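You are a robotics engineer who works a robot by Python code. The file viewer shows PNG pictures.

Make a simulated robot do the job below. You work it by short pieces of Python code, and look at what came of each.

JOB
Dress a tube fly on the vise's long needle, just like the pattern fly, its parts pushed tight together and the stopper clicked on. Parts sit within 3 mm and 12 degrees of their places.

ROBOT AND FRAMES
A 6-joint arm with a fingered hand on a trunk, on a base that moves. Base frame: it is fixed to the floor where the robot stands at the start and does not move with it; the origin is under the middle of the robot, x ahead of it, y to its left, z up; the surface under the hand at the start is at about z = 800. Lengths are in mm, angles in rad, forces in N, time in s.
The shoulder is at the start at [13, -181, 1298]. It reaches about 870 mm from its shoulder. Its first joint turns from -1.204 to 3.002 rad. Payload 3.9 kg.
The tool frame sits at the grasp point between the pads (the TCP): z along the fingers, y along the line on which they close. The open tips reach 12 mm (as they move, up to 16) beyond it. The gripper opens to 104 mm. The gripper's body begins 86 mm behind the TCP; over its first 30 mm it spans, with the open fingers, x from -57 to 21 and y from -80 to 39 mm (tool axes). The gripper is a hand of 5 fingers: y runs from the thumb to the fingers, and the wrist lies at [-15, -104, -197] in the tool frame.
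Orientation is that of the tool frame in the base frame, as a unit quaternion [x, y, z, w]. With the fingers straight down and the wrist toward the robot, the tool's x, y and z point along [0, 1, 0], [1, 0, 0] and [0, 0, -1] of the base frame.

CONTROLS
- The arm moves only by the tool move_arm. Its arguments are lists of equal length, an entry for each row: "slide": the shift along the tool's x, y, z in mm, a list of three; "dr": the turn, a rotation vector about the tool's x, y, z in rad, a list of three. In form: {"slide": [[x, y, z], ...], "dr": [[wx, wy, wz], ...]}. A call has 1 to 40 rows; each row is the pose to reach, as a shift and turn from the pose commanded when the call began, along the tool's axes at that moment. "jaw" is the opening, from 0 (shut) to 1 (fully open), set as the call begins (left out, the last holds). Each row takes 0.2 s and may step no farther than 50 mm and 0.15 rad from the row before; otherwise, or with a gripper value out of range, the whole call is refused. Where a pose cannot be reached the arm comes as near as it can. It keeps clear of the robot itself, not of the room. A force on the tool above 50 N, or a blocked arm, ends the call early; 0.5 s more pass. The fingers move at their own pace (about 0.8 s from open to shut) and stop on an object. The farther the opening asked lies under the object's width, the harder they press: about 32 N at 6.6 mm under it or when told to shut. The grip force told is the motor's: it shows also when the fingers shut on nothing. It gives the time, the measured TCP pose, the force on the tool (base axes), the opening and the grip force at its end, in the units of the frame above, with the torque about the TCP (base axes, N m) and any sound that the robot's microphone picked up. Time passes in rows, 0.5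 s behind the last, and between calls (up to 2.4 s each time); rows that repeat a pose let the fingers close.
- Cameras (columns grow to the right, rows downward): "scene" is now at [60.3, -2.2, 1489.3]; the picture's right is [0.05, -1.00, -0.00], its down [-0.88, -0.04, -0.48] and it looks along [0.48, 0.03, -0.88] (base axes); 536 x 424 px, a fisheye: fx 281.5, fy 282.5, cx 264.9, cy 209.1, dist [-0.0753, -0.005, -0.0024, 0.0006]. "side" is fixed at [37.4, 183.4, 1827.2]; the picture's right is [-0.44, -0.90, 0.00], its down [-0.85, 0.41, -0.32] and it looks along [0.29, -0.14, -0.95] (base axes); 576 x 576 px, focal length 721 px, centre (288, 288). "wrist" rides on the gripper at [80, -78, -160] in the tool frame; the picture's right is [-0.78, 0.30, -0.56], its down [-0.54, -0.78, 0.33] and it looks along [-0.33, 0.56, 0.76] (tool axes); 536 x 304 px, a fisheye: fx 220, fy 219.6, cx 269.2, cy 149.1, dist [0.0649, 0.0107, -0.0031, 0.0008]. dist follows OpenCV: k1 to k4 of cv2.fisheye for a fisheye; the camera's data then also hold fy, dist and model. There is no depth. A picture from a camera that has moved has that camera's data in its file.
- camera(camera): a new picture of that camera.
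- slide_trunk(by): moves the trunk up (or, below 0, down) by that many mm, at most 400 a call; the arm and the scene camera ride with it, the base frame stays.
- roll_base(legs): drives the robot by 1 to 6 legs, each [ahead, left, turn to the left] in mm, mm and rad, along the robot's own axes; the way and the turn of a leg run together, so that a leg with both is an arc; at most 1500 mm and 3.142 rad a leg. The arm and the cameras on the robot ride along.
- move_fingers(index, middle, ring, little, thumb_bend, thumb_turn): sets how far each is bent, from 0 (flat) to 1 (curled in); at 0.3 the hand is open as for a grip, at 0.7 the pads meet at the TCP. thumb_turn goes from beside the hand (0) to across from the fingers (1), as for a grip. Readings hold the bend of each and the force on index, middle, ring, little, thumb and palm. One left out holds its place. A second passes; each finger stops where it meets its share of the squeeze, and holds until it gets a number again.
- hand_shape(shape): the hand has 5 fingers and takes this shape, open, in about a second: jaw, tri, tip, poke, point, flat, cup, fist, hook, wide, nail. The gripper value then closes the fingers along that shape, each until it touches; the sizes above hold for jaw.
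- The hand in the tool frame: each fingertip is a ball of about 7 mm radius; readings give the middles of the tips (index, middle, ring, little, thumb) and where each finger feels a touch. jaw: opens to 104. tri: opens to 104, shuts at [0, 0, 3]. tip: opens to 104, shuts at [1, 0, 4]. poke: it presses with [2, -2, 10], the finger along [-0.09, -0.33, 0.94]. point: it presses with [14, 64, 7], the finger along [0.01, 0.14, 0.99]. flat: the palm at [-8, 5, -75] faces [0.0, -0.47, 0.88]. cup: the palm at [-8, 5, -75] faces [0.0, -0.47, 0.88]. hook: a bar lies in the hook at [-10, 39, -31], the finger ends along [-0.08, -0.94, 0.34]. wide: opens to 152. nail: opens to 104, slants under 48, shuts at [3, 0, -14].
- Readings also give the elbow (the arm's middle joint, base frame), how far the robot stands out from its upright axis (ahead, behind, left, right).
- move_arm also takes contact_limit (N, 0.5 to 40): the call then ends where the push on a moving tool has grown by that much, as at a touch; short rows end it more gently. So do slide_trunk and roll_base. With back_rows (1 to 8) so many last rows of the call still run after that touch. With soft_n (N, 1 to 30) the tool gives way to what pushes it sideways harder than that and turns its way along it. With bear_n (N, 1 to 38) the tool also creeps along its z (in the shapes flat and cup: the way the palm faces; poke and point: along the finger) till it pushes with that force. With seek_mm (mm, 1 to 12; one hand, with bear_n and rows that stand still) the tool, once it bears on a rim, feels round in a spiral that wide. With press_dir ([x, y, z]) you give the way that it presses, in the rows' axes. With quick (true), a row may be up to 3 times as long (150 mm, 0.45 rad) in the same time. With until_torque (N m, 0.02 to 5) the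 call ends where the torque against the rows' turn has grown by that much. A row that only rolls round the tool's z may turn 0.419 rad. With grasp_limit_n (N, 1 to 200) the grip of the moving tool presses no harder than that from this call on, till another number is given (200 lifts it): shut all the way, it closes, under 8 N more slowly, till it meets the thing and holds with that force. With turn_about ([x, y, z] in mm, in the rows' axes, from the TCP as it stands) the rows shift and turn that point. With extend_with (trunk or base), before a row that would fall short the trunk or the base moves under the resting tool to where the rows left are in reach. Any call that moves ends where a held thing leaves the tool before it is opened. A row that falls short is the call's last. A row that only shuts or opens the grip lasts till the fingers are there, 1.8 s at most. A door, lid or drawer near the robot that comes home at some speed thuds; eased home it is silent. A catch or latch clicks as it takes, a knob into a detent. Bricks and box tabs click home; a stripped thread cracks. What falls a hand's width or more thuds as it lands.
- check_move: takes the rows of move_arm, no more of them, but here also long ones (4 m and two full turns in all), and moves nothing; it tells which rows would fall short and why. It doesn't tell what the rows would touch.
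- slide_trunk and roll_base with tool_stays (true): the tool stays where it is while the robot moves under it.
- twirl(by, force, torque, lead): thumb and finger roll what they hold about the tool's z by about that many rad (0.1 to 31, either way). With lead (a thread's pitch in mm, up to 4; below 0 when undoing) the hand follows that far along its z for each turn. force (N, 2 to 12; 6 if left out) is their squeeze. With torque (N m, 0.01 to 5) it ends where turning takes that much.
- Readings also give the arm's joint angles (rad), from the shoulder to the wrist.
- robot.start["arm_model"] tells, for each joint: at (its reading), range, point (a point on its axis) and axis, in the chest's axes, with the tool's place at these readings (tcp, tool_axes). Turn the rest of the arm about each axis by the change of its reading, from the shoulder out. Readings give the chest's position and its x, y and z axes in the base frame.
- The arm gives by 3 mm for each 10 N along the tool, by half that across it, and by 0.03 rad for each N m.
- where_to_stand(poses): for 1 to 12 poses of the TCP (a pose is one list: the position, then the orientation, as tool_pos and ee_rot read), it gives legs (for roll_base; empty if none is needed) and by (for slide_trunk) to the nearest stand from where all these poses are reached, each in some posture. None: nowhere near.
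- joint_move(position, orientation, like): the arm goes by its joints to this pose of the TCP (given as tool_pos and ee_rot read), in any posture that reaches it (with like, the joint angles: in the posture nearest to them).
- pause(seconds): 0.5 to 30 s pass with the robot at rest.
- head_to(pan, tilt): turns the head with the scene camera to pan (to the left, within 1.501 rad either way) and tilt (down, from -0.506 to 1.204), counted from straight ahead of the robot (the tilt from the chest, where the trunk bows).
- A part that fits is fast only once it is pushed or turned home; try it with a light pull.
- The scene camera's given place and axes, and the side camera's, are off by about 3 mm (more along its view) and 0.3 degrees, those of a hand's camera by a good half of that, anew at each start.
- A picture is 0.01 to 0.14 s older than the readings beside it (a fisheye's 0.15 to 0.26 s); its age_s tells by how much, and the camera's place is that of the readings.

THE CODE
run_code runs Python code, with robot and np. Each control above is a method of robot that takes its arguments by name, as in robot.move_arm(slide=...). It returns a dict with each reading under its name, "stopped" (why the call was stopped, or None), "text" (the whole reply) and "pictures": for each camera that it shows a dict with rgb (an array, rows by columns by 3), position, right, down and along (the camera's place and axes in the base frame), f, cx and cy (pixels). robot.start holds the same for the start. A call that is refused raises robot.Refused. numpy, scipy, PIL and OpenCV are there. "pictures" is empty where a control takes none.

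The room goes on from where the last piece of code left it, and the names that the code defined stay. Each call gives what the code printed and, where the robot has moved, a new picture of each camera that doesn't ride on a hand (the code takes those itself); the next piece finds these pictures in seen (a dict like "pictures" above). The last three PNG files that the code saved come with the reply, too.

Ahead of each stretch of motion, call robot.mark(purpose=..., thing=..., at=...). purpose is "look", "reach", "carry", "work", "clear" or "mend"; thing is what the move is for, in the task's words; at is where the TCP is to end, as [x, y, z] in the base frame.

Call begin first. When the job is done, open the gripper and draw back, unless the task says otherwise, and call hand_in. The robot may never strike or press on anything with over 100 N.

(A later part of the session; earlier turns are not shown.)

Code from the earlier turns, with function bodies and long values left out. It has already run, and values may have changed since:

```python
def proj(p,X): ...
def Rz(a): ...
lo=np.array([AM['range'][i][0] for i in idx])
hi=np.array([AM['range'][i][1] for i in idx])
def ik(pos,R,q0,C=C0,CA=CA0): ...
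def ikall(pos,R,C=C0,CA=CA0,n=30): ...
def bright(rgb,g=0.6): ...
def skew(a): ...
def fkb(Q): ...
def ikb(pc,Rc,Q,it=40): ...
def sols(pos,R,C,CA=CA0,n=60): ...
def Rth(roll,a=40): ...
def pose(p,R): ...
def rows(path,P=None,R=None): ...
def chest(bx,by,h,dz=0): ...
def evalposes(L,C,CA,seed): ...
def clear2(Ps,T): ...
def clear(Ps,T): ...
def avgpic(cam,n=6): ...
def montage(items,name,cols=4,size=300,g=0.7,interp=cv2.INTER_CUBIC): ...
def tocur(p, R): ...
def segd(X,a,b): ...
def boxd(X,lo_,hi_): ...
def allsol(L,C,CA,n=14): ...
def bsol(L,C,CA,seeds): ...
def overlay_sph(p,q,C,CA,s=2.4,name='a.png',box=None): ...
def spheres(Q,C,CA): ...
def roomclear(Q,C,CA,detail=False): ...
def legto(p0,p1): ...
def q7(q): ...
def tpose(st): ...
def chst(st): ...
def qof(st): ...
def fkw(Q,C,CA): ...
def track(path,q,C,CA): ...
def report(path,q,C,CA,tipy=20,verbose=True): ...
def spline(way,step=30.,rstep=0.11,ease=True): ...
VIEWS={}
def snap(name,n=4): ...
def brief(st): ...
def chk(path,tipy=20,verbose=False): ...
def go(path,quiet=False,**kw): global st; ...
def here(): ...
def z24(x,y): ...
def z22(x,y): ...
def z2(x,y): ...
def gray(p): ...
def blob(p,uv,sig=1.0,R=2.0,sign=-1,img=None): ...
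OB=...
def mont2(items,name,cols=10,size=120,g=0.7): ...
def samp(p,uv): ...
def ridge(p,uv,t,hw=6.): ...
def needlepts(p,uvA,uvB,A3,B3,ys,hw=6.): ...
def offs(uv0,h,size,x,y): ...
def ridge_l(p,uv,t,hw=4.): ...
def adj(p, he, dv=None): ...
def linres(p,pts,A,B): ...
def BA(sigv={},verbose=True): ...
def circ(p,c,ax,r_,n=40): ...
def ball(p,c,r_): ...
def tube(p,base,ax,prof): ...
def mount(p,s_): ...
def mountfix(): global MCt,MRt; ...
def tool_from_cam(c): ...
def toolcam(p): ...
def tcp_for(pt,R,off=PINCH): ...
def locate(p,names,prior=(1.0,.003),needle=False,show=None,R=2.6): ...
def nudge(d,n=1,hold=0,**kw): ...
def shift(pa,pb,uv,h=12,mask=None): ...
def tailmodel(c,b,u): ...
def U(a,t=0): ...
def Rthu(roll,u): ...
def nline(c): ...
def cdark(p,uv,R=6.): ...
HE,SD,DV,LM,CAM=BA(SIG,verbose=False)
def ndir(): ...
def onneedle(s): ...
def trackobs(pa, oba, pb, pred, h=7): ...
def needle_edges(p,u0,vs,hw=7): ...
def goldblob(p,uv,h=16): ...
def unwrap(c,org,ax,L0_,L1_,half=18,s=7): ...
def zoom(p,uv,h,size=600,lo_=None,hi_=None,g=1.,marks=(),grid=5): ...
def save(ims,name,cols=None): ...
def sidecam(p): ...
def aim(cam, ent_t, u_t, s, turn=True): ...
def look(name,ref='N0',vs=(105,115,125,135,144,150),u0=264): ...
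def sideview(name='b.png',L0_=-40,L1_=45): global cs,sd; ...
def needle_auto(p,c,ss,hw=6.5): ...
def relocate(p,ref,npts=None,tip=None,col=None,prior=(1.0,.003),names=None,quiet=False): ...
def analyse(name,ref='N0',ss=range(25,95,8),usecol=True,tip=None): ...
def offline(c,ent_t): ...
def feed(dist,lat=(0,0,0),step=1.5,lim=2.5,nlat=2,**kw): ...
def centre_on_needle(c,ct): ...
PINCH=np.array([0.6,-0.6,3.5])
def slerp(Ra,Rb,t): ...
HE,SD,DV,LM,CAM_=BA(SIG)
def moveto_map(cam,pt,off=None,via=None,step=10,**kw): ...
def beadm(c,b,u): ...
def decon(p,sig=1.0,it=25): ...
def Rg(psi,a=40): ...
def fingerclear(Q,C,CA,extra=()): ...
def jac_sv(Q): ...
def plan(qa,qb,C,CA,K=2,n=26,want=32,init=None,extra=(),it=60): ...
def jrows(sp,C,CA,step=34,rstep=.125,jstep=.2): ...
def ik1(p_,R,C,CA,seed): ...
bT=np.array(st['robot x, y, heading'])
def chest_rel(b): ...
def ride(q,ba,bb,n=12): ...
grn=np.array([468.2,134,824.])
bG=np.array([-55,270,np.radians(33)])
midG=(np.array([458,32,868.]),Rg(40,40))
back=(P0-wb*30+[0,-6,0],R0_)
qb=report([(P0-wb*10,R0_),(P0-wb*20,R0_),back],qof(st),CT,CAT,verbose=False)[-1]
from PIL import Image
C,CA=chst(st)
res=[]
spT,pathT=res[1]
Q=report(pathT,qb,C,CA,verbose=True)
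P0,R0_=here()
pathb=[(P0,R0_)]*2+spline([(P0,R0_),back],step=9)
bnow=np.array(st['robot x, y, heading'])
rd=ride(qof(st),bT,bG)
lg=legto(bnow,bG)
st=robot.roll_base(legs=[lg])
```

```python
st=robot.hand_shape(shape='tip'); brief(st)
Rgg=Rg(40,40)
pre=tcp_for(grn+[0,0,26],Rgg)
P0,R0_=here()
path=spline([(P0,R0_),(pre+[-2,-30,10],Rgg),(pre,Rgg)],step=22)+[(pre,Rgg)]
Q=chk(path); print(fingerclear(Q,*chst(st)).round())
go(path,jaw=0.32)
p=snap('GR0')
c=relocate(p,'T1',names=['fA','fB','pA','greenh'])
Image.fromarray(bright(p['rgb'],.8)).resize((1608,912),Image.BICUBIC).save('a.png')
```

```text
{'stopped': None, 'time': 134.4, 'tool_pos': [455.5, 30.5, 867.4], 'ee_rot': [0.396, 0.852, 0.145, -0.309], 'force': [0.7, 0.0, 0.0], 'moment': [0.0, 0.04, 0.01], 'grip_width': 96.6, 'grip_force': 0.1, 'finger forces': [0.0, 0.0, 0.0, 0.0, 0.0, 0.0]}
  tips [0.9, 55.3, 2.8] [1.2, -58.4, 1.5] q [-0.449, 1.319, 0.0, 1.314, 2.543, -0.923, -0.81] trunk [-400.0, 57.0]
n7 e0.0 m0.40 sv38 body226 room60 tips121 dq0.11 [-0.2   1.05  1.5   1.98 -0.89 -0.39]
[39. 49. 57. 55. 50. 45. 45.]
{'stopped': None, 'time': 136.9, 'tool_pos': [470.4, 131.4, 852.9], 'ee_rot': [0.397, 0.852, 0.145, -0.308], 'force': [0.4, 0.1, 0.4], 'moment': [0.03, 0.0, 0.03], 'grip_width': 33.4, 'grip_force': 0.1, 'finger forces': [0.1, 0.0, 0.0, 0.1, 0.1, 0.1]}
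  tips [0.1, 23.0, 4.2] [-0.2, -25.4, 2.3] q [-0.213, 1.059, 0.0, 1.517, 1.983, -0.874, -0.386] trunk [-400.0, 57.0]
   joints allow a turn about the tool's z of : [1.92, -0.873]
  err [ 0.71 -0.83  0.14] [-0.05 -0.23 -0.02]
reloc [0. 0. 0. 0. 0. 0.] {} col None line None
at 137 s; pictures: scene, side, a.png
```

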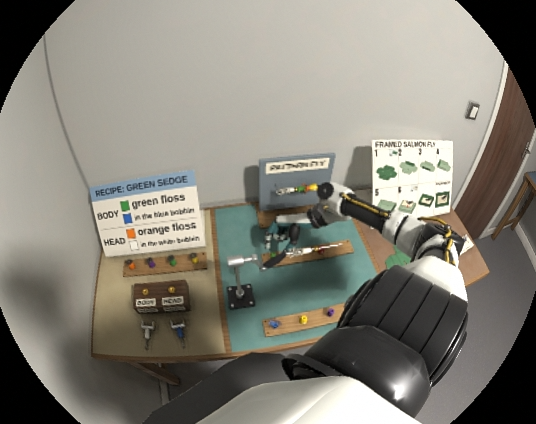

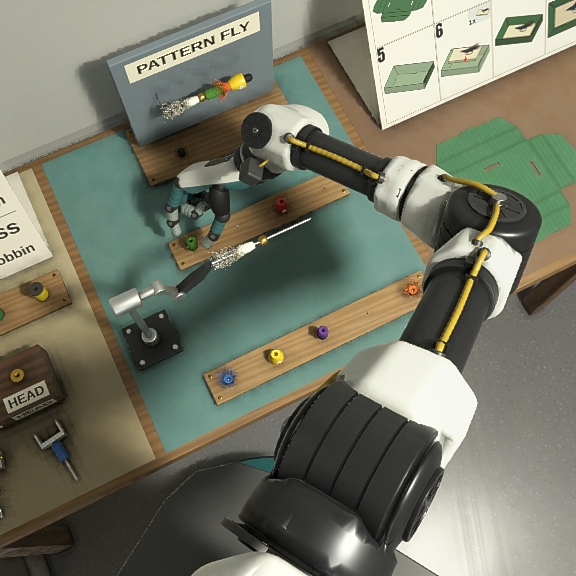

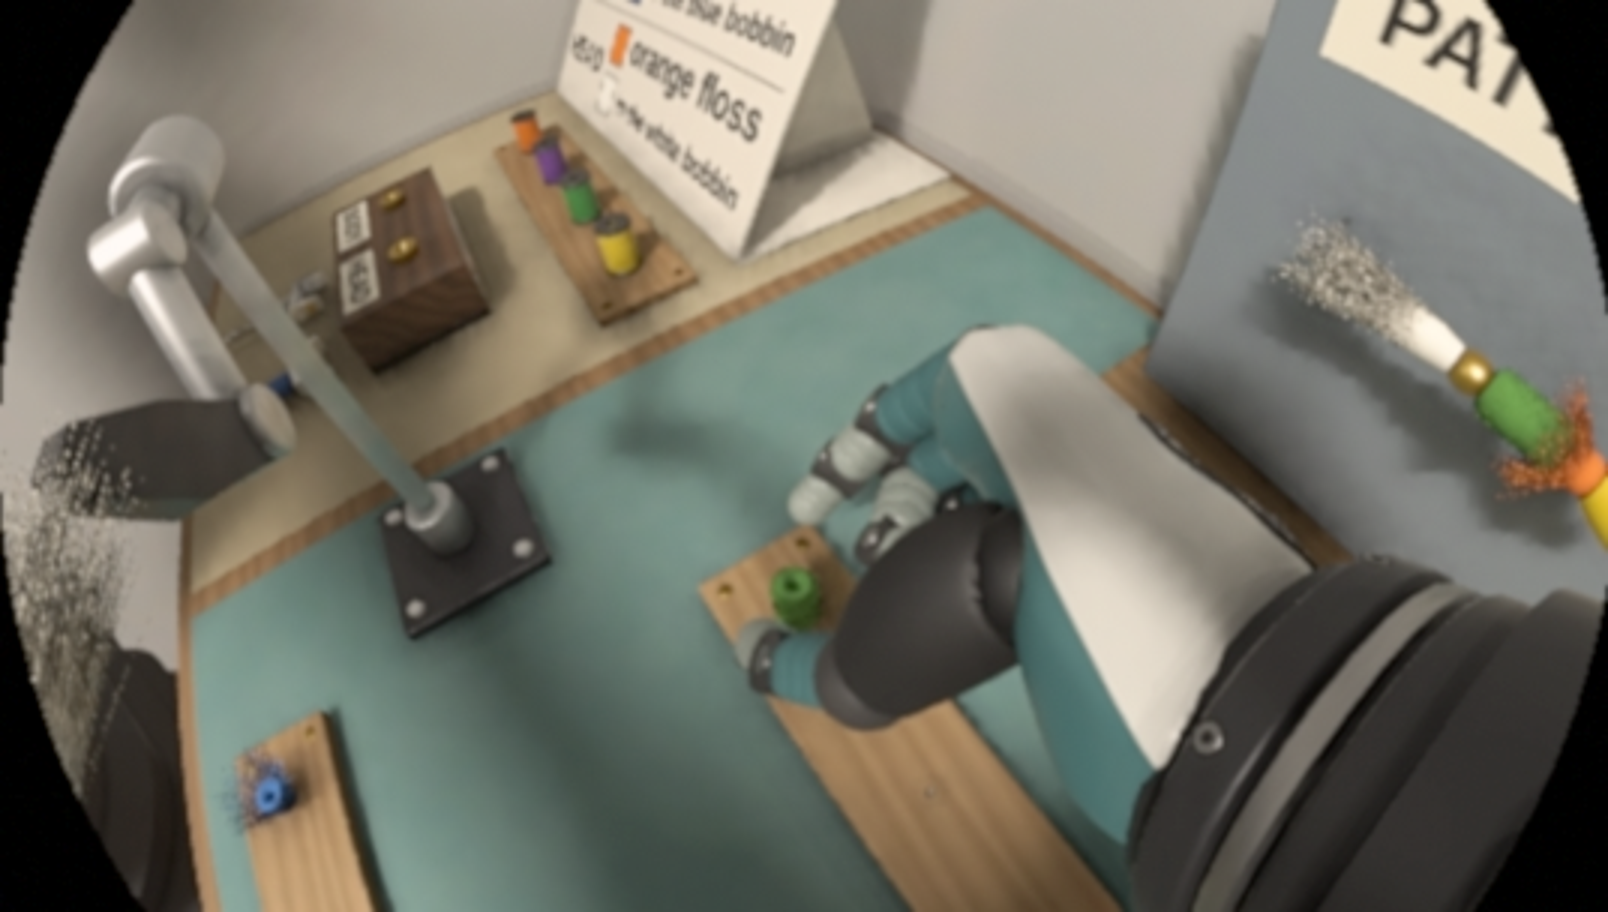

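```python
c,ob=locate(p,['fA','fB','greenh'],R=3.5); CAM['GR0']=c; OB['GR0']=ob
P,R=tool_from_cam(c); print('TCP map',P,'reading',here()[0],'pinch',P+R@PINCH)
gb=np.r_[LM['greenh'][:2],807.6]
prof=[(0,7.5),(28,7.5)]
mk=[proj(c,LM[k]) for k in ob]+[circ(c,gb+[0,0,h],[0,0,1],7.5) for h in (0,28)]
tips=np.array(st['fingertips'])
mk+=[ball(c,P+R@tips[0],7),ball(c,P+R@tips[4],7)]
save([zoom(p,(262,192),36,size=760,marks=mk),zoom(p,(262,192),36,size=760)],'a.png')
print(st['fingertips'])
```

```text
locate [ 0.16 -0.41  0.03 -0.94 -0.68 -0.52] {'fA': [0.2, -0.1], 'fB': [-0.1, 0.1], 'greenh': [-0.1, 0.0]}
TCP map [469.89 130.84 852.29] reading [470.4 131.4 852.9] pinch [467.7  132.54 849.99]
[[0.1, 23.0, 4.2], [-9.1, -3.4, -47.5], [-25.6, -7.4, -55.7], [-37.0, -8.0, -62.2], [-0.2, -25.4, 2.3]]
at 137 s; pictures: a.png
```

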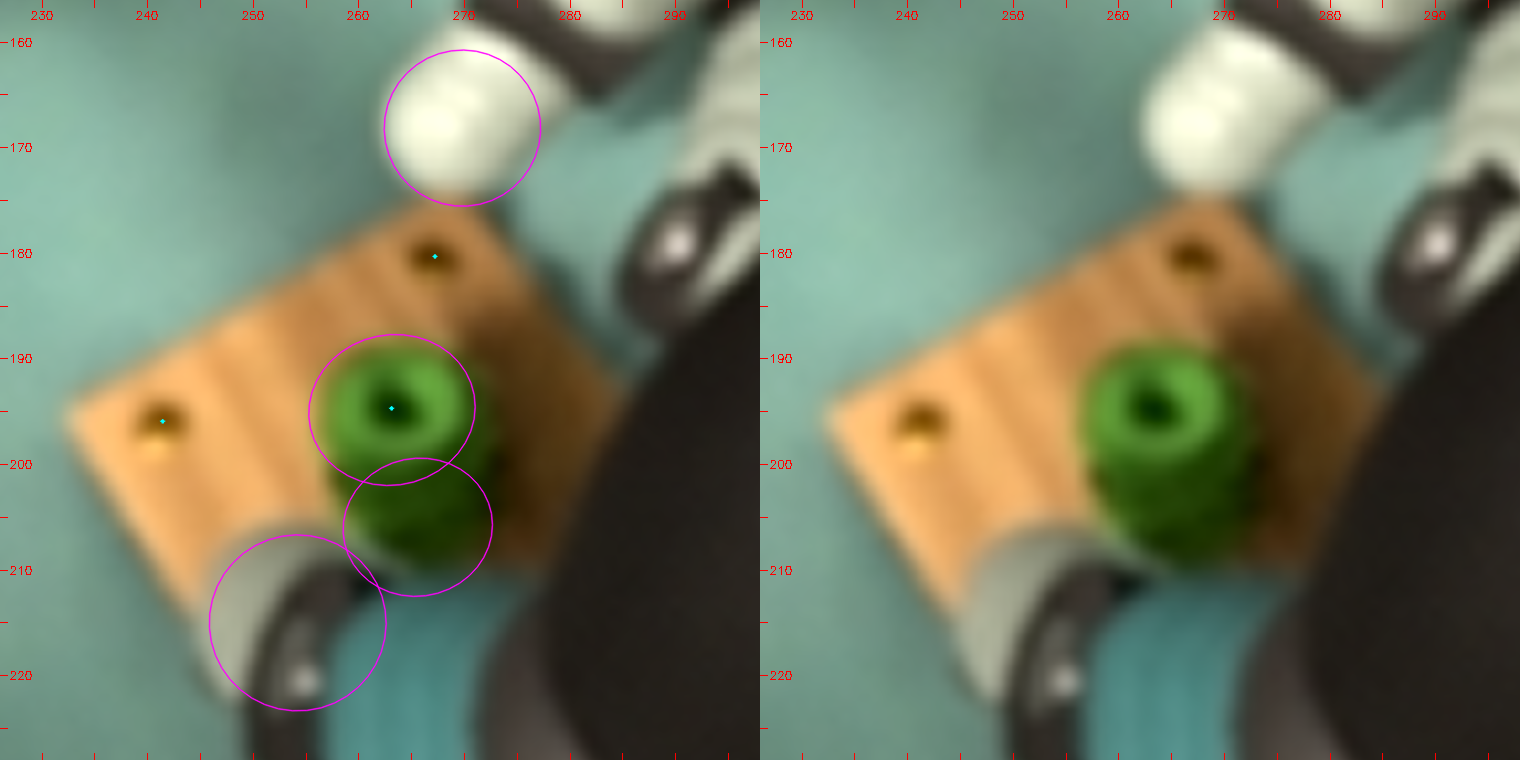

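```python
grn=np.array([468.2,134.0,822.6])
robot.mark(purpose='reach',thing='green body',at=tcp_for(grn,Rgg).round().tolist())
moveto_map(c,grn,off=np.array([0.3,-1.0,3.6]),step=9,contact_limit=4)
p=snap('GR1')
c,ob=locate(p,['fA','fB','greenh'],R=3.5); CAM['GR1']=c; OB['GR1']=ob
P,R=tool_from_cam(c); print('TCP map',P,'reading',here()[0],'grn in tool',R.T@(grn-P))
mk=[proj(c,LM[k]) for k in ob]+[circ(c,gb+[0,0,h],[0,0,1],r_) for h,r_ in ((0,6.3),(14,7.5),(28,6.3))]
tips=np.array(st['fingertips'])
mk+=[ball(c,P+R@tips[0],7),ball(c,P+R@tips[4],7)]
save([zoom(p,(262,188),40,size=760,marks=mk),zoom(p,(262,188),40,size=760)],'a.png')
```

```text
{'stopped': None, 'time': 138.5, 'tool_pos': [470.9, 133.8, 825.9], 'ee_rot': [0.397, 0.852, 0.145, -0.309], 'force': [-0.2, -0.8, -0.6], 'moment': [0.0, 0.0, 0.0], 'grip_width': 33.4, 'grip_force': 0.2, 'finger forces': [0.1, 0.0, 0.0, 0.0, 0.0, 0.1]}
  tips [0.1, 23.0, 4.2] [-0.2, -25.4, 2.3] q [-0.147, 0.956, 0.0, 1.429, 1.899, -0.935, -0.424] trunk [-400.0, 57.0]
   joints allow a turn about the tool's z of : [1.92, -0.698]
  err [-0.2   0.55  0.12] [0.05 0.1  0.02]
locate [-1.34 -0.23  0.26 -0.16 -0.1   0.06] {'fA': [1.5, -1.0], 'fB': [-0.1, 0.3], 'greenh': [-0.6, 0.2]}
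TCP map [470.27 132.27 826.44] reading [470.9 133.8 825.9] grn in tool [-0.43 -0.48  4.65]
at 139 s; pictures: scene, side, a.png
```

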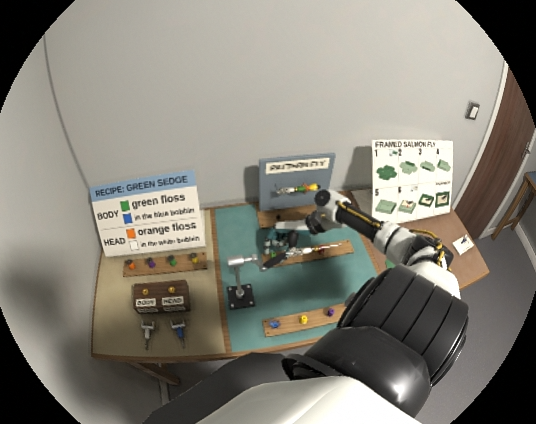

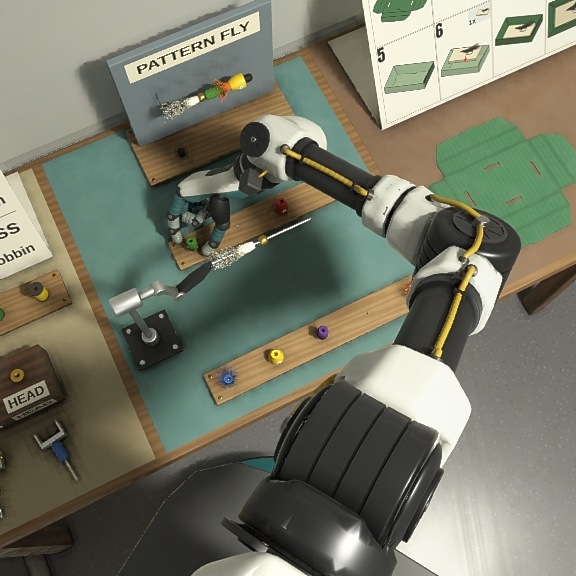

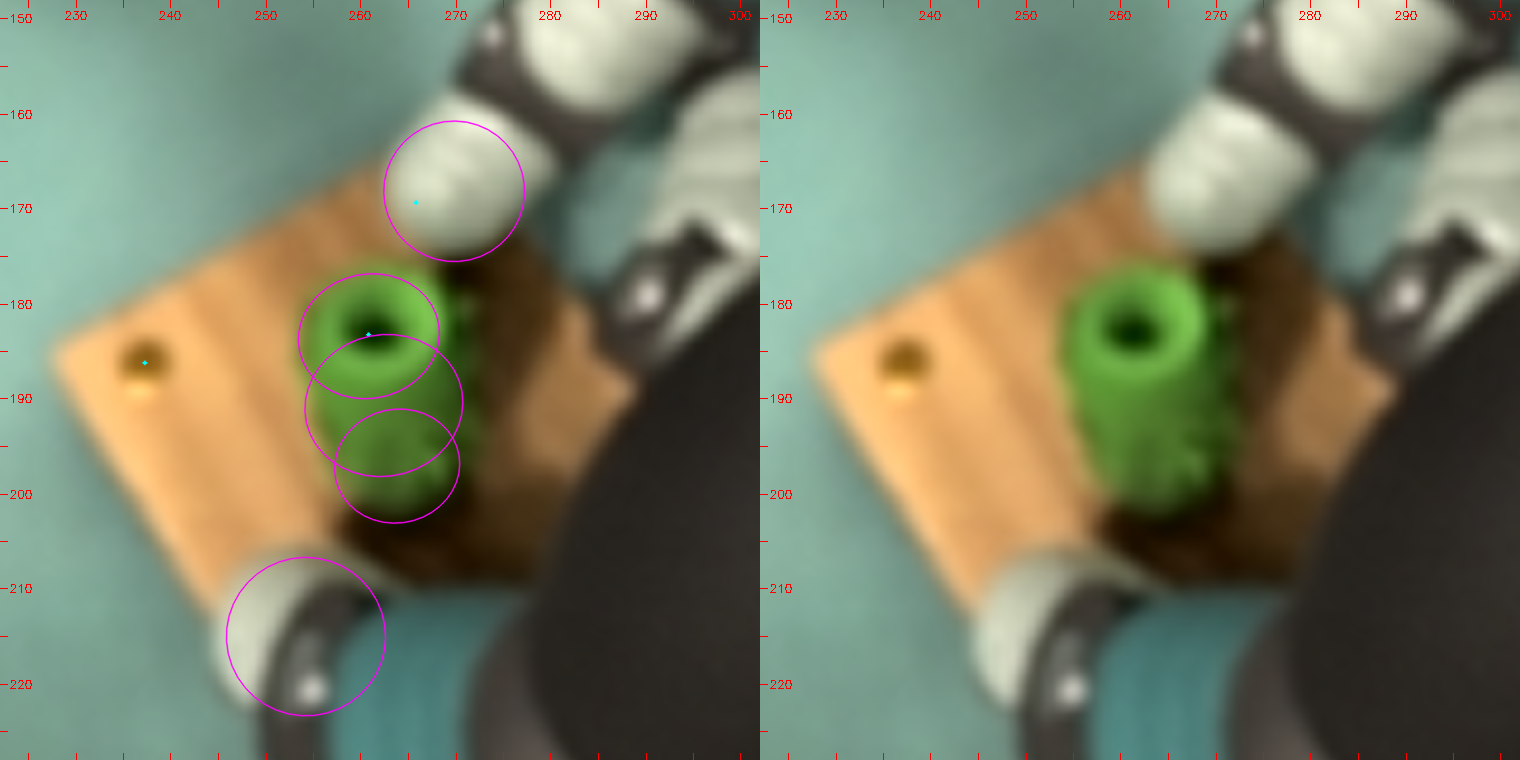

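```python
c,ob=locate(p,['fB','greenh'],R=2.5); CAM['GR1']=c; OB['GR1']=ob
P,R=tool_from_cam(c); g_t=R.T@(grn-P); u_t=R.T@[0,0,1]
d=g_t-np.array([0.3,-1,3.6]); print('grn in tool',g_t,'perp offset',d-u_t*(d@u_t))
```

```text
locate [-1.31  0.15 -0.36 -0.53  1.12  0.65] {'fB': [0.2, 0.0], 'greenh': [-0.3, 0.0]}
grn in tool [-0.29 -0.52  3.85] perp offset [-0.22  0.48 -0.19]
at 139 s; pictures: none, as the robot has not moved
```

```python
nudge([0,0,0],1,hold=1,jaw=0,grasp_limit_n=6)
print(st['touch'],st['bend'])
p=snap('GR2'); c,ob=locate(p,['fB'],R=2.5); P,R=tool_from_cam(c)
tips=np.array(st['fingertips'])
mk=[circ(c,gb+[0,0,h],[0,0,1],r_) for h,r_ in ((0,6.3),(14,7.5),(28,6.3))]+[ball(c,P+R@tips[0],7),ball(c,P+R@tips[4],7),proj(c,LM['greenh'])]
save([zoom(p,(262,188),30,size=760,marks=mk),zoom(p,(262,188),30,size=760)],'a.png')
```

```text
{'stopped': None, 'time': 140.5, 'tool_pos': [471.3, 134.0, 826.1], 'ee_rot': [0.398, 0.852, 0.145, -0.309], 'force': [0.5, 0.8, -0.5], 'moment': [0.02, -0.02, -0.01], 'grip_width': 8.7, 'grip_force': 6.0, 'finger forces': [6.9, 0.0, 0.0, 0.0, 5.6, 0.0]}
  tips [0.7, 11.3, 4.5] [0.5, -15.6, 3.2] q [-0.147, 0.956, 0.0, 1.431, 1.899, -0.935, -0.424] trunk [-400.0, 57.0]
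   mean force : [0.61, 0.34, 0.16]
   touch : [[1.0, 6.1, 5.4], None, None, None, [0.1, -9.0, 2.9]]
   joints allow a turn about the tool's z of : [1.92, -0.698]
  err [0.4 0.2 0.2] [-0.04  0.02 -0.1 ]
[[1.0, 6.1, 5.4], None, None, None, [0.1, -9.0, 2.9]] [0.66, 0.98, 1.0, 1.0, 0.64, 1.0]
locate [-0.97 -0.57 -0.38 -1.33  1.53  0.73] {'fB': [-0.0, 0.1]}
at 140 s; pictures: scene, side, a.png
```

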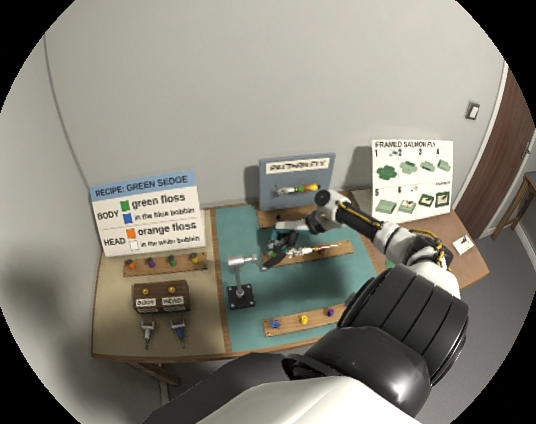

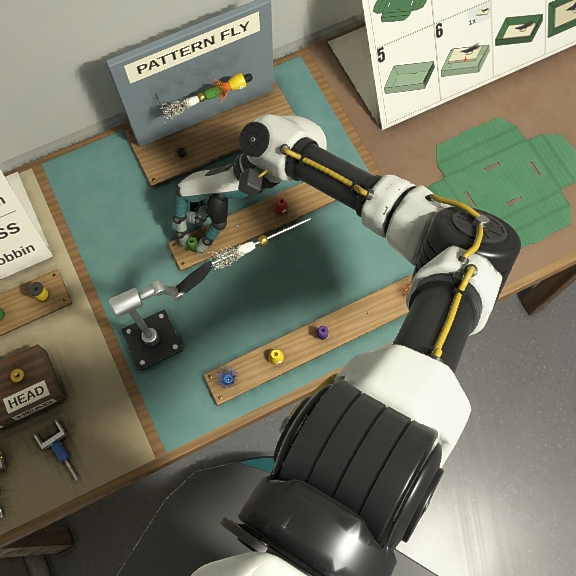

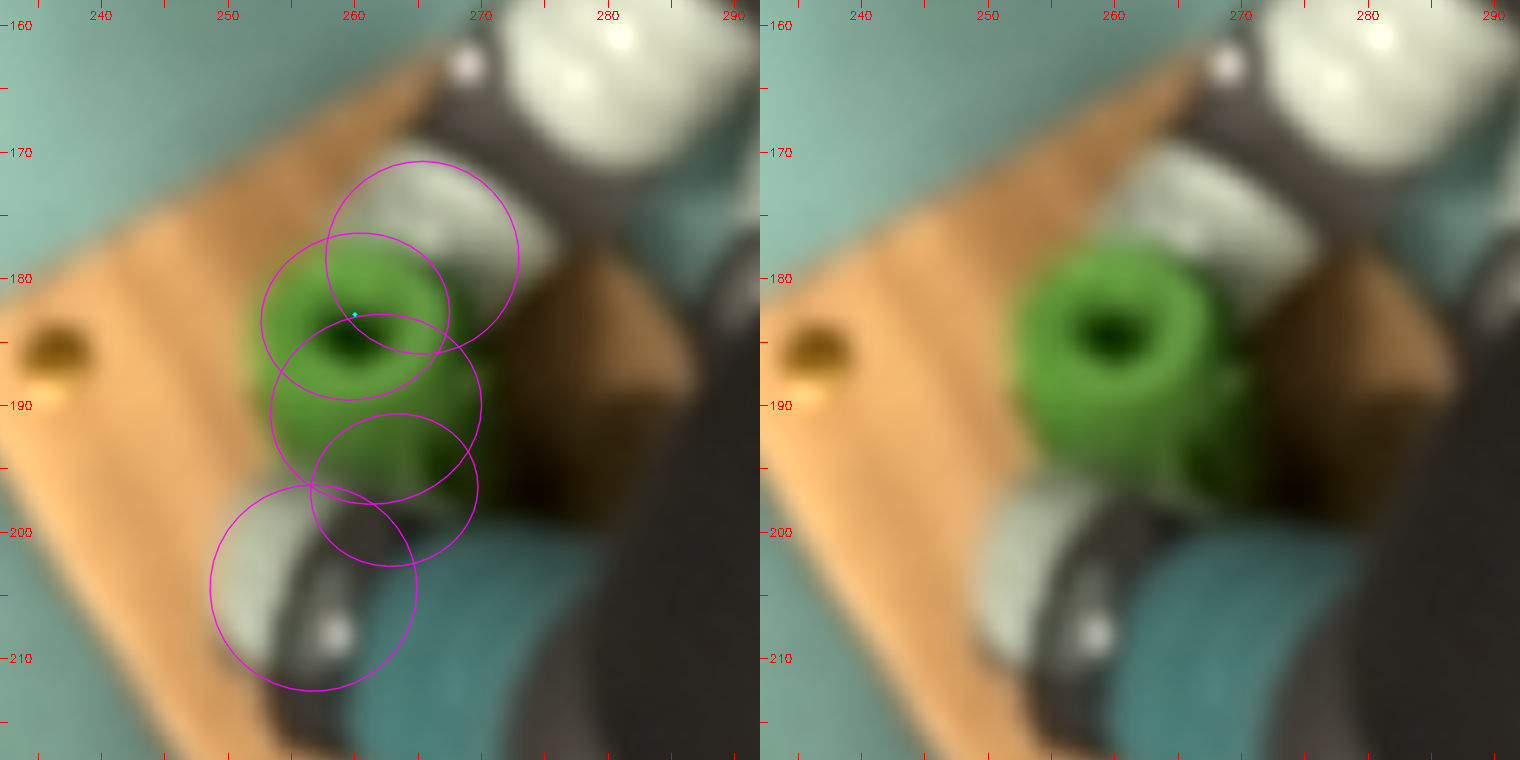

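```python
robot.mark(purpose='carry',thing='green body',at=[458,32,868])
P0,R0_=here()
path=[(P0+[0,0,z],R0_) for z in (2,5,9,14,20)]
go(path,contact_limit=5)
print(st['touch'],st['bend'])
p=snap('GR3'); c,ob=locate(p,['fB'],R=2.5); P,R=tool_from_cam(c)
tips=np.array(st['fingertips']); tc=toolcam(p)
def greenm(c_,ct,u):
    return [circ(c_,ct+u*h,u,r_) for h,r_ in ((-14,6.3),(0,7.5),(14,6.3))]
ct=np.array([0.55,-1.45,4.15])-U(40)*1.0
mk=greenm(tc,ct,U(40))
save([zoom(p,(262,188),30,size=760,marks=mk),zoom(p,(262,188),30,size=760)],'a.png')
```

```text
{'stopped': None, 'time': 142.1, 'tool_pos': [471.5, 132.9, 845.5], 'ee_rot': [0.398, 0.852, 0.145, -0.308], 'force': [-0.1, 0.0, 0.3], 'moment': [-0.03, 0.0, 0.02], 'grip_width': 8.7, 'grip_force': 5.6, 'finger forces': [6.3, 0.0, 0.0, 0.1, 6.3, 0.0]}
  tips [1.0, 10.3, 4.7] [0.5, -15.6, 3.2] q [-0.19, 1.028, 0.0, 1.496, 1.95, -0.894, -0.386] trunk [-400.0, 57.0]
   touch : [[2.0, 6.3, 5.6], None, None, None, [0.3, -9.1, 2.4]]
   joints allow a turn about the tool's z of : [1.92, -0.873]
  err [ 0.2 -1.1 -0.6] [-0.05 -0.1  -0.02]
[[2.0, 6.3, 5.6], None, None, None, [0.3, -9.1, 2.4]] [0.66, 1.0, 1.0, 1.0, 0.64, 1.0]
locate [-1.    0.06 -0.03  0.09  1.68  0.83] {'fB': [-0.1, 0.0]}
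at 142 s; pictures: scene, side, a.png
```

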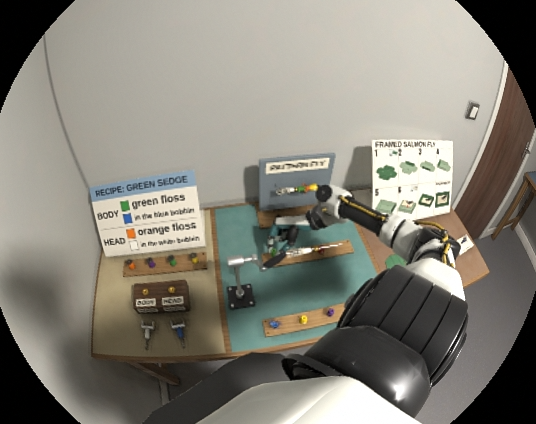

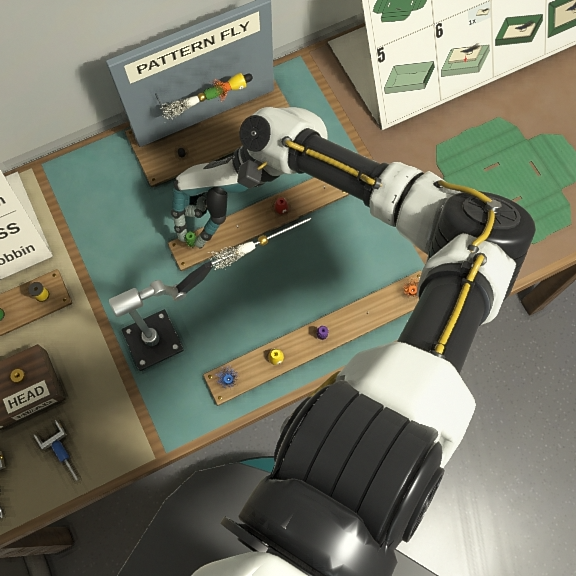

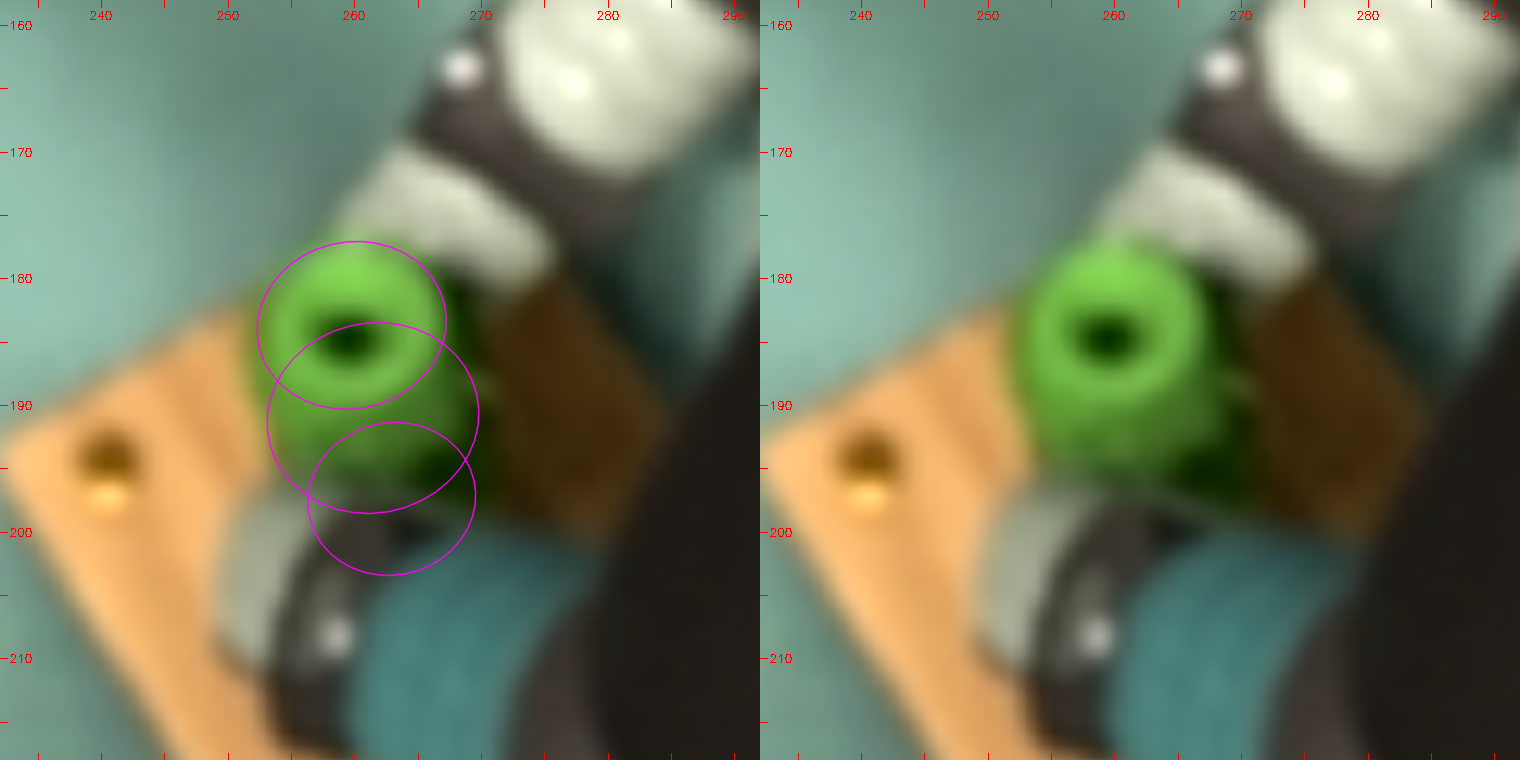

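```python
P0,R0_=here()
path=spline([(P0,R0_),(P0+[-2,-25,14],Rgg),midG],step=26)
Q=chk(path); print(fingerclear(Q,*chst(st)).round())
robot.mark(purpose='carry',thing='green body',at=[365,-40,984])
go(path)
bnow=np.array(st['robot x, y, heading'])
rd=ride(qof(st),bnow,bT); print(rd[:,:2].min(0).round())
assert rd[:,:2].min()>22 and st['grip_force']>3
lg=legto(bnow,bT); print(lg)
st=robot.roll_base(legs=[lg]); brief(st); print(st['robot x, y, heading'],st['chest position'],st['touch'])
```

```text
n5 e0.0 m0.38 sv38 body230 room52 tips127 dq0.14 [-0.4   1.29  1.29  2.49 -0.95 -0.78]
[47. 54. 57. 43. 37.]
{'stopped': None, 'time': 143.6, 'tool_pos': [457.7, 31.2, 867.5], 'ee_rot': [0.398, 0.85, 0.144, -0.312], 'force': [-1.1, 0.3, -0.1], 'moment': [-0.04, 0.03, -0.02], 'grip_width': 8.7, 'grip_force': 6.2, 'finger forces': [6.2, 0.1, 0.0, 0.1, 6.1, 0.1]}
  tips [1.0, 10.3, 4.7] [0.5, -15.6, 3.2] q [-0.422, 1.306, 0.0, 1.311, 2.508, -0.937, -0.78] trunk [-400.0, 57.0]
   touch : [[1.5, 4.6, 5.1], None, None, None, [-0.2, -8.8, 2.8]]
   joints allow a turn about the tool's z of : [0.349, -0.698]
  err [-0.3 -0.8 -0.5] [ 0.04  0.3  -0.11]
[38. 30.]
[-118.34668581884156, 128.6289510878598, -0.29599999999999993]
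{'stopped': None, 'time': 145.8, 'tool_pos': [206.1, -38.6, 867.5], 'ee_rot': [0.518, 0.783, 0.188, -0.288], 'force': [-0.4, -1.1, -0.3], 'moment': [-0.01, -0.02, -0.01], 'grip_width': 7.6, 'grip_force': 6.3, 'finger forces': [5.9, 0.0, 0.1, 0.0, 6.0, 0.0]}
  tips [1.0, 10.3, 4.7] [2.7, -14.9, 3.3] q [-0.421, 1.304, 0.0, 1.311, 2.506, -0.939, -0.78] trunk [-400.0, 57.0]
   touch : [[1.8, 5.1, 4.5], None, None, None, [0.9, -10.8, 3.1]]
[-218.2, 337.7, 0.276] [-240.7, 324.8, 1296.8] [[1.8, 5.1, 4.5], None, None, None, [0.9, -10.8, 3.1]]
at 146 s; pictures: scene, side
```

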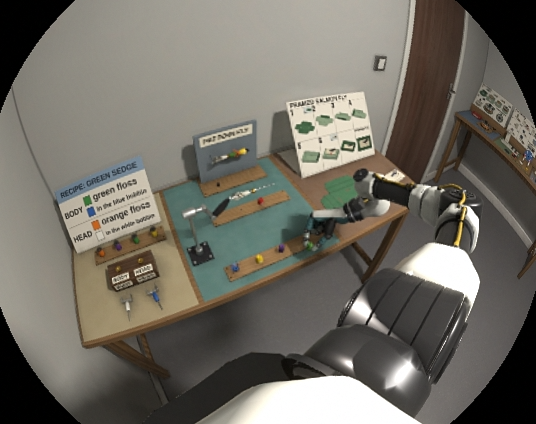

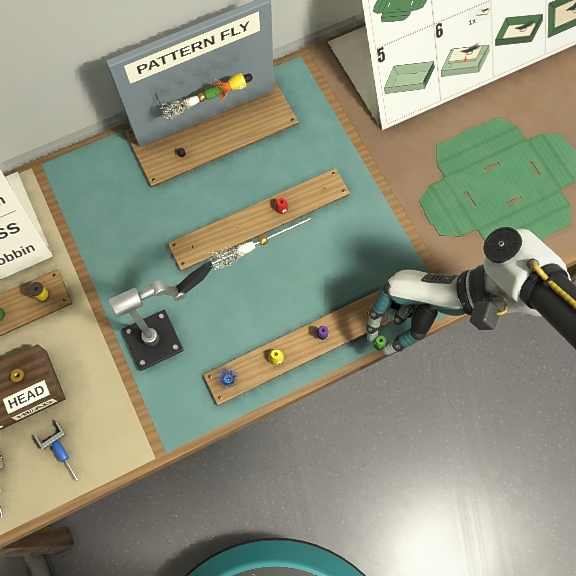

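```python
p=snap('GR4'); tc=toolcam(p)
mk=greenm(tc,ct,U(40))
save([zoom(p,(262,188),30,size=760,marks=mk),zoom(p,(262,188),30,size=760)],'a.png')
print(blob(VIEWS['GR3'],(259.5,184.7),sig=1.4,R=2),blob(p,(259.5,184.7),sig=1.4,R=3))
C,CA=chst(st); qa=qof(st)
u_t=U(40); mouth=ct+u_t*14
for roll in (45,50,55,60):
    R=Rthu(roll,u_t); out=[]
    for s_ in (-19,0,35,72):
        Pp=onneedle(s_)-R@mouth
        q=ik1(Pp,R,C,CA,qb); T,Rt,Ps,As=fkb(q[None])
        out.append((s_,int(roomclear(q[None],C,CA)[0]),int(clear(Ps,T)[0]),int(jac_sv(q[None])[0]),round(np.minimum(q-lo,hi-q).min(),2)))
    print(roll,out)
```

```text
(np.float64(259.45), np.float64(184.64999999999998)) (np.float64(259.0), np.float64(183.75))
45 [(-19, 31, 115, 71, np.float64(0.86)), (0, 31, 101, 71, np.float64(0.81)), (35, 31, 76, 72, np.float64(0.7)), (72, 24, 49, 72, np.float64(0.6))]
50 [(-19, 31, 115, 72, np.float64(0.86)), (0, 31, 102, 72, np.float64(0.81)), (35, 31, 78, 73, np.float64(0.71)), (72, 24, 52, 74, np.float64(0.61))]
55 [(-19, 31, 115, 74, np.float64(0.86)), (0, 31, 103, 74, np.float64(0.81)), (35, 31, 80, 75, np.float64(0.72)), (72, 24, 55, 76, np.float64(0.62))]
60 [(-19, 31, 114, 76, np.float64(0.86)), (0, 31, 103, 76, np.float64(0.81)), (35, 31, 81, 77, np.float64(0.72)), (72, 24, 57, 79, np.float64(0.63))]
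at 146 s; pictures: a.png
```

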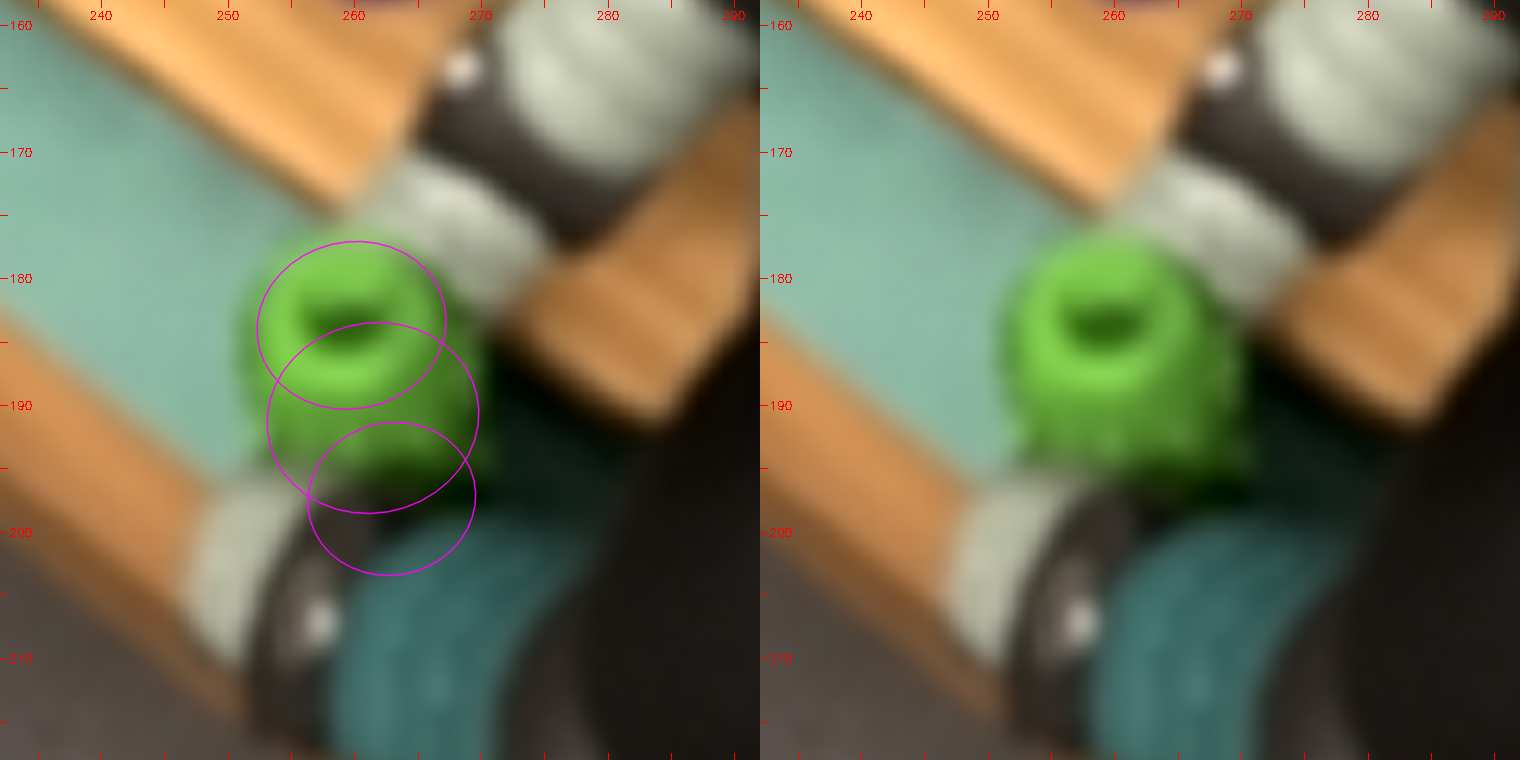

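```python
R=Rthu(55,u_t); Pp=onneedle(-16)-R@mouth
qpre=ik1(Pp,R,C,CA,qb); print(qpre,Pp)
ini=[spT(t) for t in (.75,.5,.25)]
sp_=plan(qa,qpre,C,CA,K=3,n=30,want=32,init=ini,it=80)
pth=jrows(sp_,C,CA)
# model offset at the start fades out along the way
P0,R0_=here(); Pm,Rm=fkw(qa,C,CA)[0]; print('model-start',P0-Pm)
pth=[(p_+(P0-Pm)*max(0,1-(i+1)/8),R_) for i,(p_,R_) in enumerate(pth)]
Q=chk(pth,verbose=True); print(fingerclear(Q,C,CA).round())
```

```text
[-0.05  0.45  1.46 -1.48 -0.97  1.45] [363.98 -34.6  987.1 ]
cost 3.3 room 31 fing 21 sv 31 lim 0.36 body 113
model-start [ 0.   -2.56 -3.34]
0 [208. -38. 868.] [-0.39  1.29  1.32  2.41 -0.95 -0.73] e0.0 m0.45 sv37 body251 room92 tips175 dq0.10
1 [213. -38. 869.] [-0.36  1.29  1.37  2.27 -0.95 -0.64] e0.0 m0.59 sv36 body251 room96 tips171 dq0.14
2 [222. -41. 872.] [-0.32  1.3   1.44  2.08 -0.96 -0.52] e0.0 m0.78 sv35 body251 room103 tips164 dq0.19
3 [234. -46. 877.] [-0.29  1.29  1.5   1.9  -0.96 -0.4 ] e0.0 m0.86 sv34 body251 room88 tips154 dq0.19
4 [245. -50. 883.] [-0.26  1.29  1.56  1.71 -0.98 -0.28] e0.0 m0.89 sv33 body250 room75 tips144 dq0.19
5 [255. -55. 887.] [-0.24  1.27  1.63  1.52 -1.   -0.16] e0.0 m0.89 sv32 body249 room65 tips136 dq0.19
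6 [262. -59. 891.] [-0.23  1.24  1.68  1.33 -1.03 -0.05] e0.0 m0.83 sv32 body247 room57 tips130 dq0.19
7 [269. -63. 894.] [-0.23  1.21  1.74  1.14 -1.07  0.07] e0.0 m0.78 sv32 body244 room51 tips125 dq0.19
8 [275. -66. 898.] [-0.22  1.16  1.78  0.95 -1.12  0.18] e0.0 m0.73 sv33 body240 room46 tips121 dq0.19
9 [282. -69. 902.] [-0.22  1.11  1.82  0.76 -1.15  0.29] e0.0 m0.69 sv35 body234 room42 tips115 dq0.18
10 [289. -71. 907.] [-0.22  1.06  1.85  0.59 -1.18  0.39] e0.0 m0.67 sv37 body228 room40 tips109 dq0.17
11 [295. -73. 911.] [-0.22  1.01  1.86  0.43 -1.19  0.48] e0.0 m0.65 sv40 body221 room38 tips103 dq0.16
12 [302. -74. 916.] [-0.22  0.96  1.87  0.28 -1.19  0.57] e0.0 m0.64 sv44 body213 room35 tips97 dq0.15
13 [308. -75. 921.] [-0.21  0.9   1.87  0.13 -1.19  0.66] e0.0 m0.65 sv49 body204 room33 tips92 dq0.15
14 [314. -75. 925.] [-0.21  0.84  1.86 -0.02 -1.17  0.75] e0.0 m0.66 sv55 body194 room32 tips87 dq0.15
15 [319. -75. 931.] [-0.2   0.78  1.84 -0.17 -1.16  0.84] e0.0 m0.67 sv62 body184 room31 tips82 dq0.15
16 [324. -74. 936.] [-0.19  0.72  1.81 -0.34 -1.13  0.93] e0.0 m0.70 sv70 body172 room32 tips77 dq0.16
17 [328. -73. 943.] [-0.18  0.66  1.78 -0.51 -1.1   1.03] e0.0 m0.73 sv80 body160 room32 tips71 dq0.17
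18 [333. -70. 951.] [-0.16  0.61  1.73 -0.69 -1.07  1.12] e0.0 m0.78 sv83 body148 room32 tips64 dq0.18
19 [339. -66. 961.] [-0.14  0.56  1.68 -0.88 -1.04  1.21] e0.0 m0.84 sv79 body137 room32 tips56 dq0.19
20 [346. -60. 972.] [-0.12  0.52  1.61 -1.07 -1.02  1.29] e0.0 m0.90 sv76 body128 room32 tips48 dq0.19
21 [354. -51. 981.] [-0.09  0.49  1.54 -1.26 -0.99  1.37] e0.0 m0.89 sv75 body121 room32 tips36 dq0.19
22 [360. -41. 985.] [-0.06  0.47  1.49 -1.4  -0.98  1.42] e0.0 m0.87 sv74 body116 room32 tips25 dq0.14
23 [364. -35. 987.] [-0.05  0.45  1.46 -1.47 -0.97  1.45] e0.0 m0.86 sv74 body113 room31 tips18 dq0.07
[50. 48. 48. 51. 58. 65. 73. 80. 84. 84. 78. 73. 68. 64. 61. 58. 55. 52. 48. 44. 40. 34. 26. 22.]
at 146 s; pictures: none, as the robot has not moved
```

```python
robot.mark(purpose='carry',thing='green body',at=Pp.round().tolist())
go(pth+[pth[-1]])
print(st['touch'])
p=snap('GN0'); p,c=analyse('GN0')
tc=toolcam(p)
mk=greenm(tc,ct,U(40))+[proj(c,np.array([onneedle(s_) for s_ in np.linspace(0,80,10)])),proj(c,LM['tip'])]
save([zoom(p,(260,170),45,size=760,marks=mk),zoom(p,(260,170),45,size=760)],'a.png')
sideview('b.png',-85,60)
Image.fromarray(bright(p['rgb'],.8)).resize((1608,912),Image.BICUBIC).save('c.png')
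```

```text
{'stopped': None, 'time': 151.1, 'tool_pos': [365.1, -35.5, 989.1], 'ee_rot': [0.706, 0.43, 0.029, 0.562], 'force': [-0.4, -0.4, 0.0], 'moment': [0.02, 0.02, 0.0], 'grip_width': 8.5, 'grip_force': 5.9, 'finger forces': [5.9, 0.0, 0.0, 0.0, 6.0, 0.0]}
  tips [1.2, 10.2, 3.5] [-0.5, -15.0, 2.6] q [-0.051, 0.454, 0.0, 1.473, -1.471, -0.97, 1.429] trunk [-400.0, 57.0]
   touch : [[1.6, 5.0, 4.1], None, None, None, [0.1, -8.6, 2.8]]
   joints allow a turn about the tool's z of : [1.92, -3.84]
  err [ 1.15 -0.88  1.93] [-0.2   0.07 -0.14]
[[1.6, 5.0, 4.1], None, None, None, [0.1, -8.6, 2.8]]
reloc [-0.2  -2.33 -0.75  5.65 -0.14  0.5 ] {'fC': [-0.0, -0.0], 'fD': [0.1, -0.2], 'pB': [-0.3, -0.1], 'peye': [-0.1, 0.4], 'd6': [0.3, 0.1], 'd1': [0.1, -0.1]} col [ 1.73 -0.38] line [-0.15  0.06  0.14  0.25  0.27]
tip in tool [ 20.37  -1.99 -19.23] tip px [256.88 173.44] dir [ 0.64 -0.01 -0.77]
at 151 s; pictures: scene, side, a.png, b.png, c.png
```

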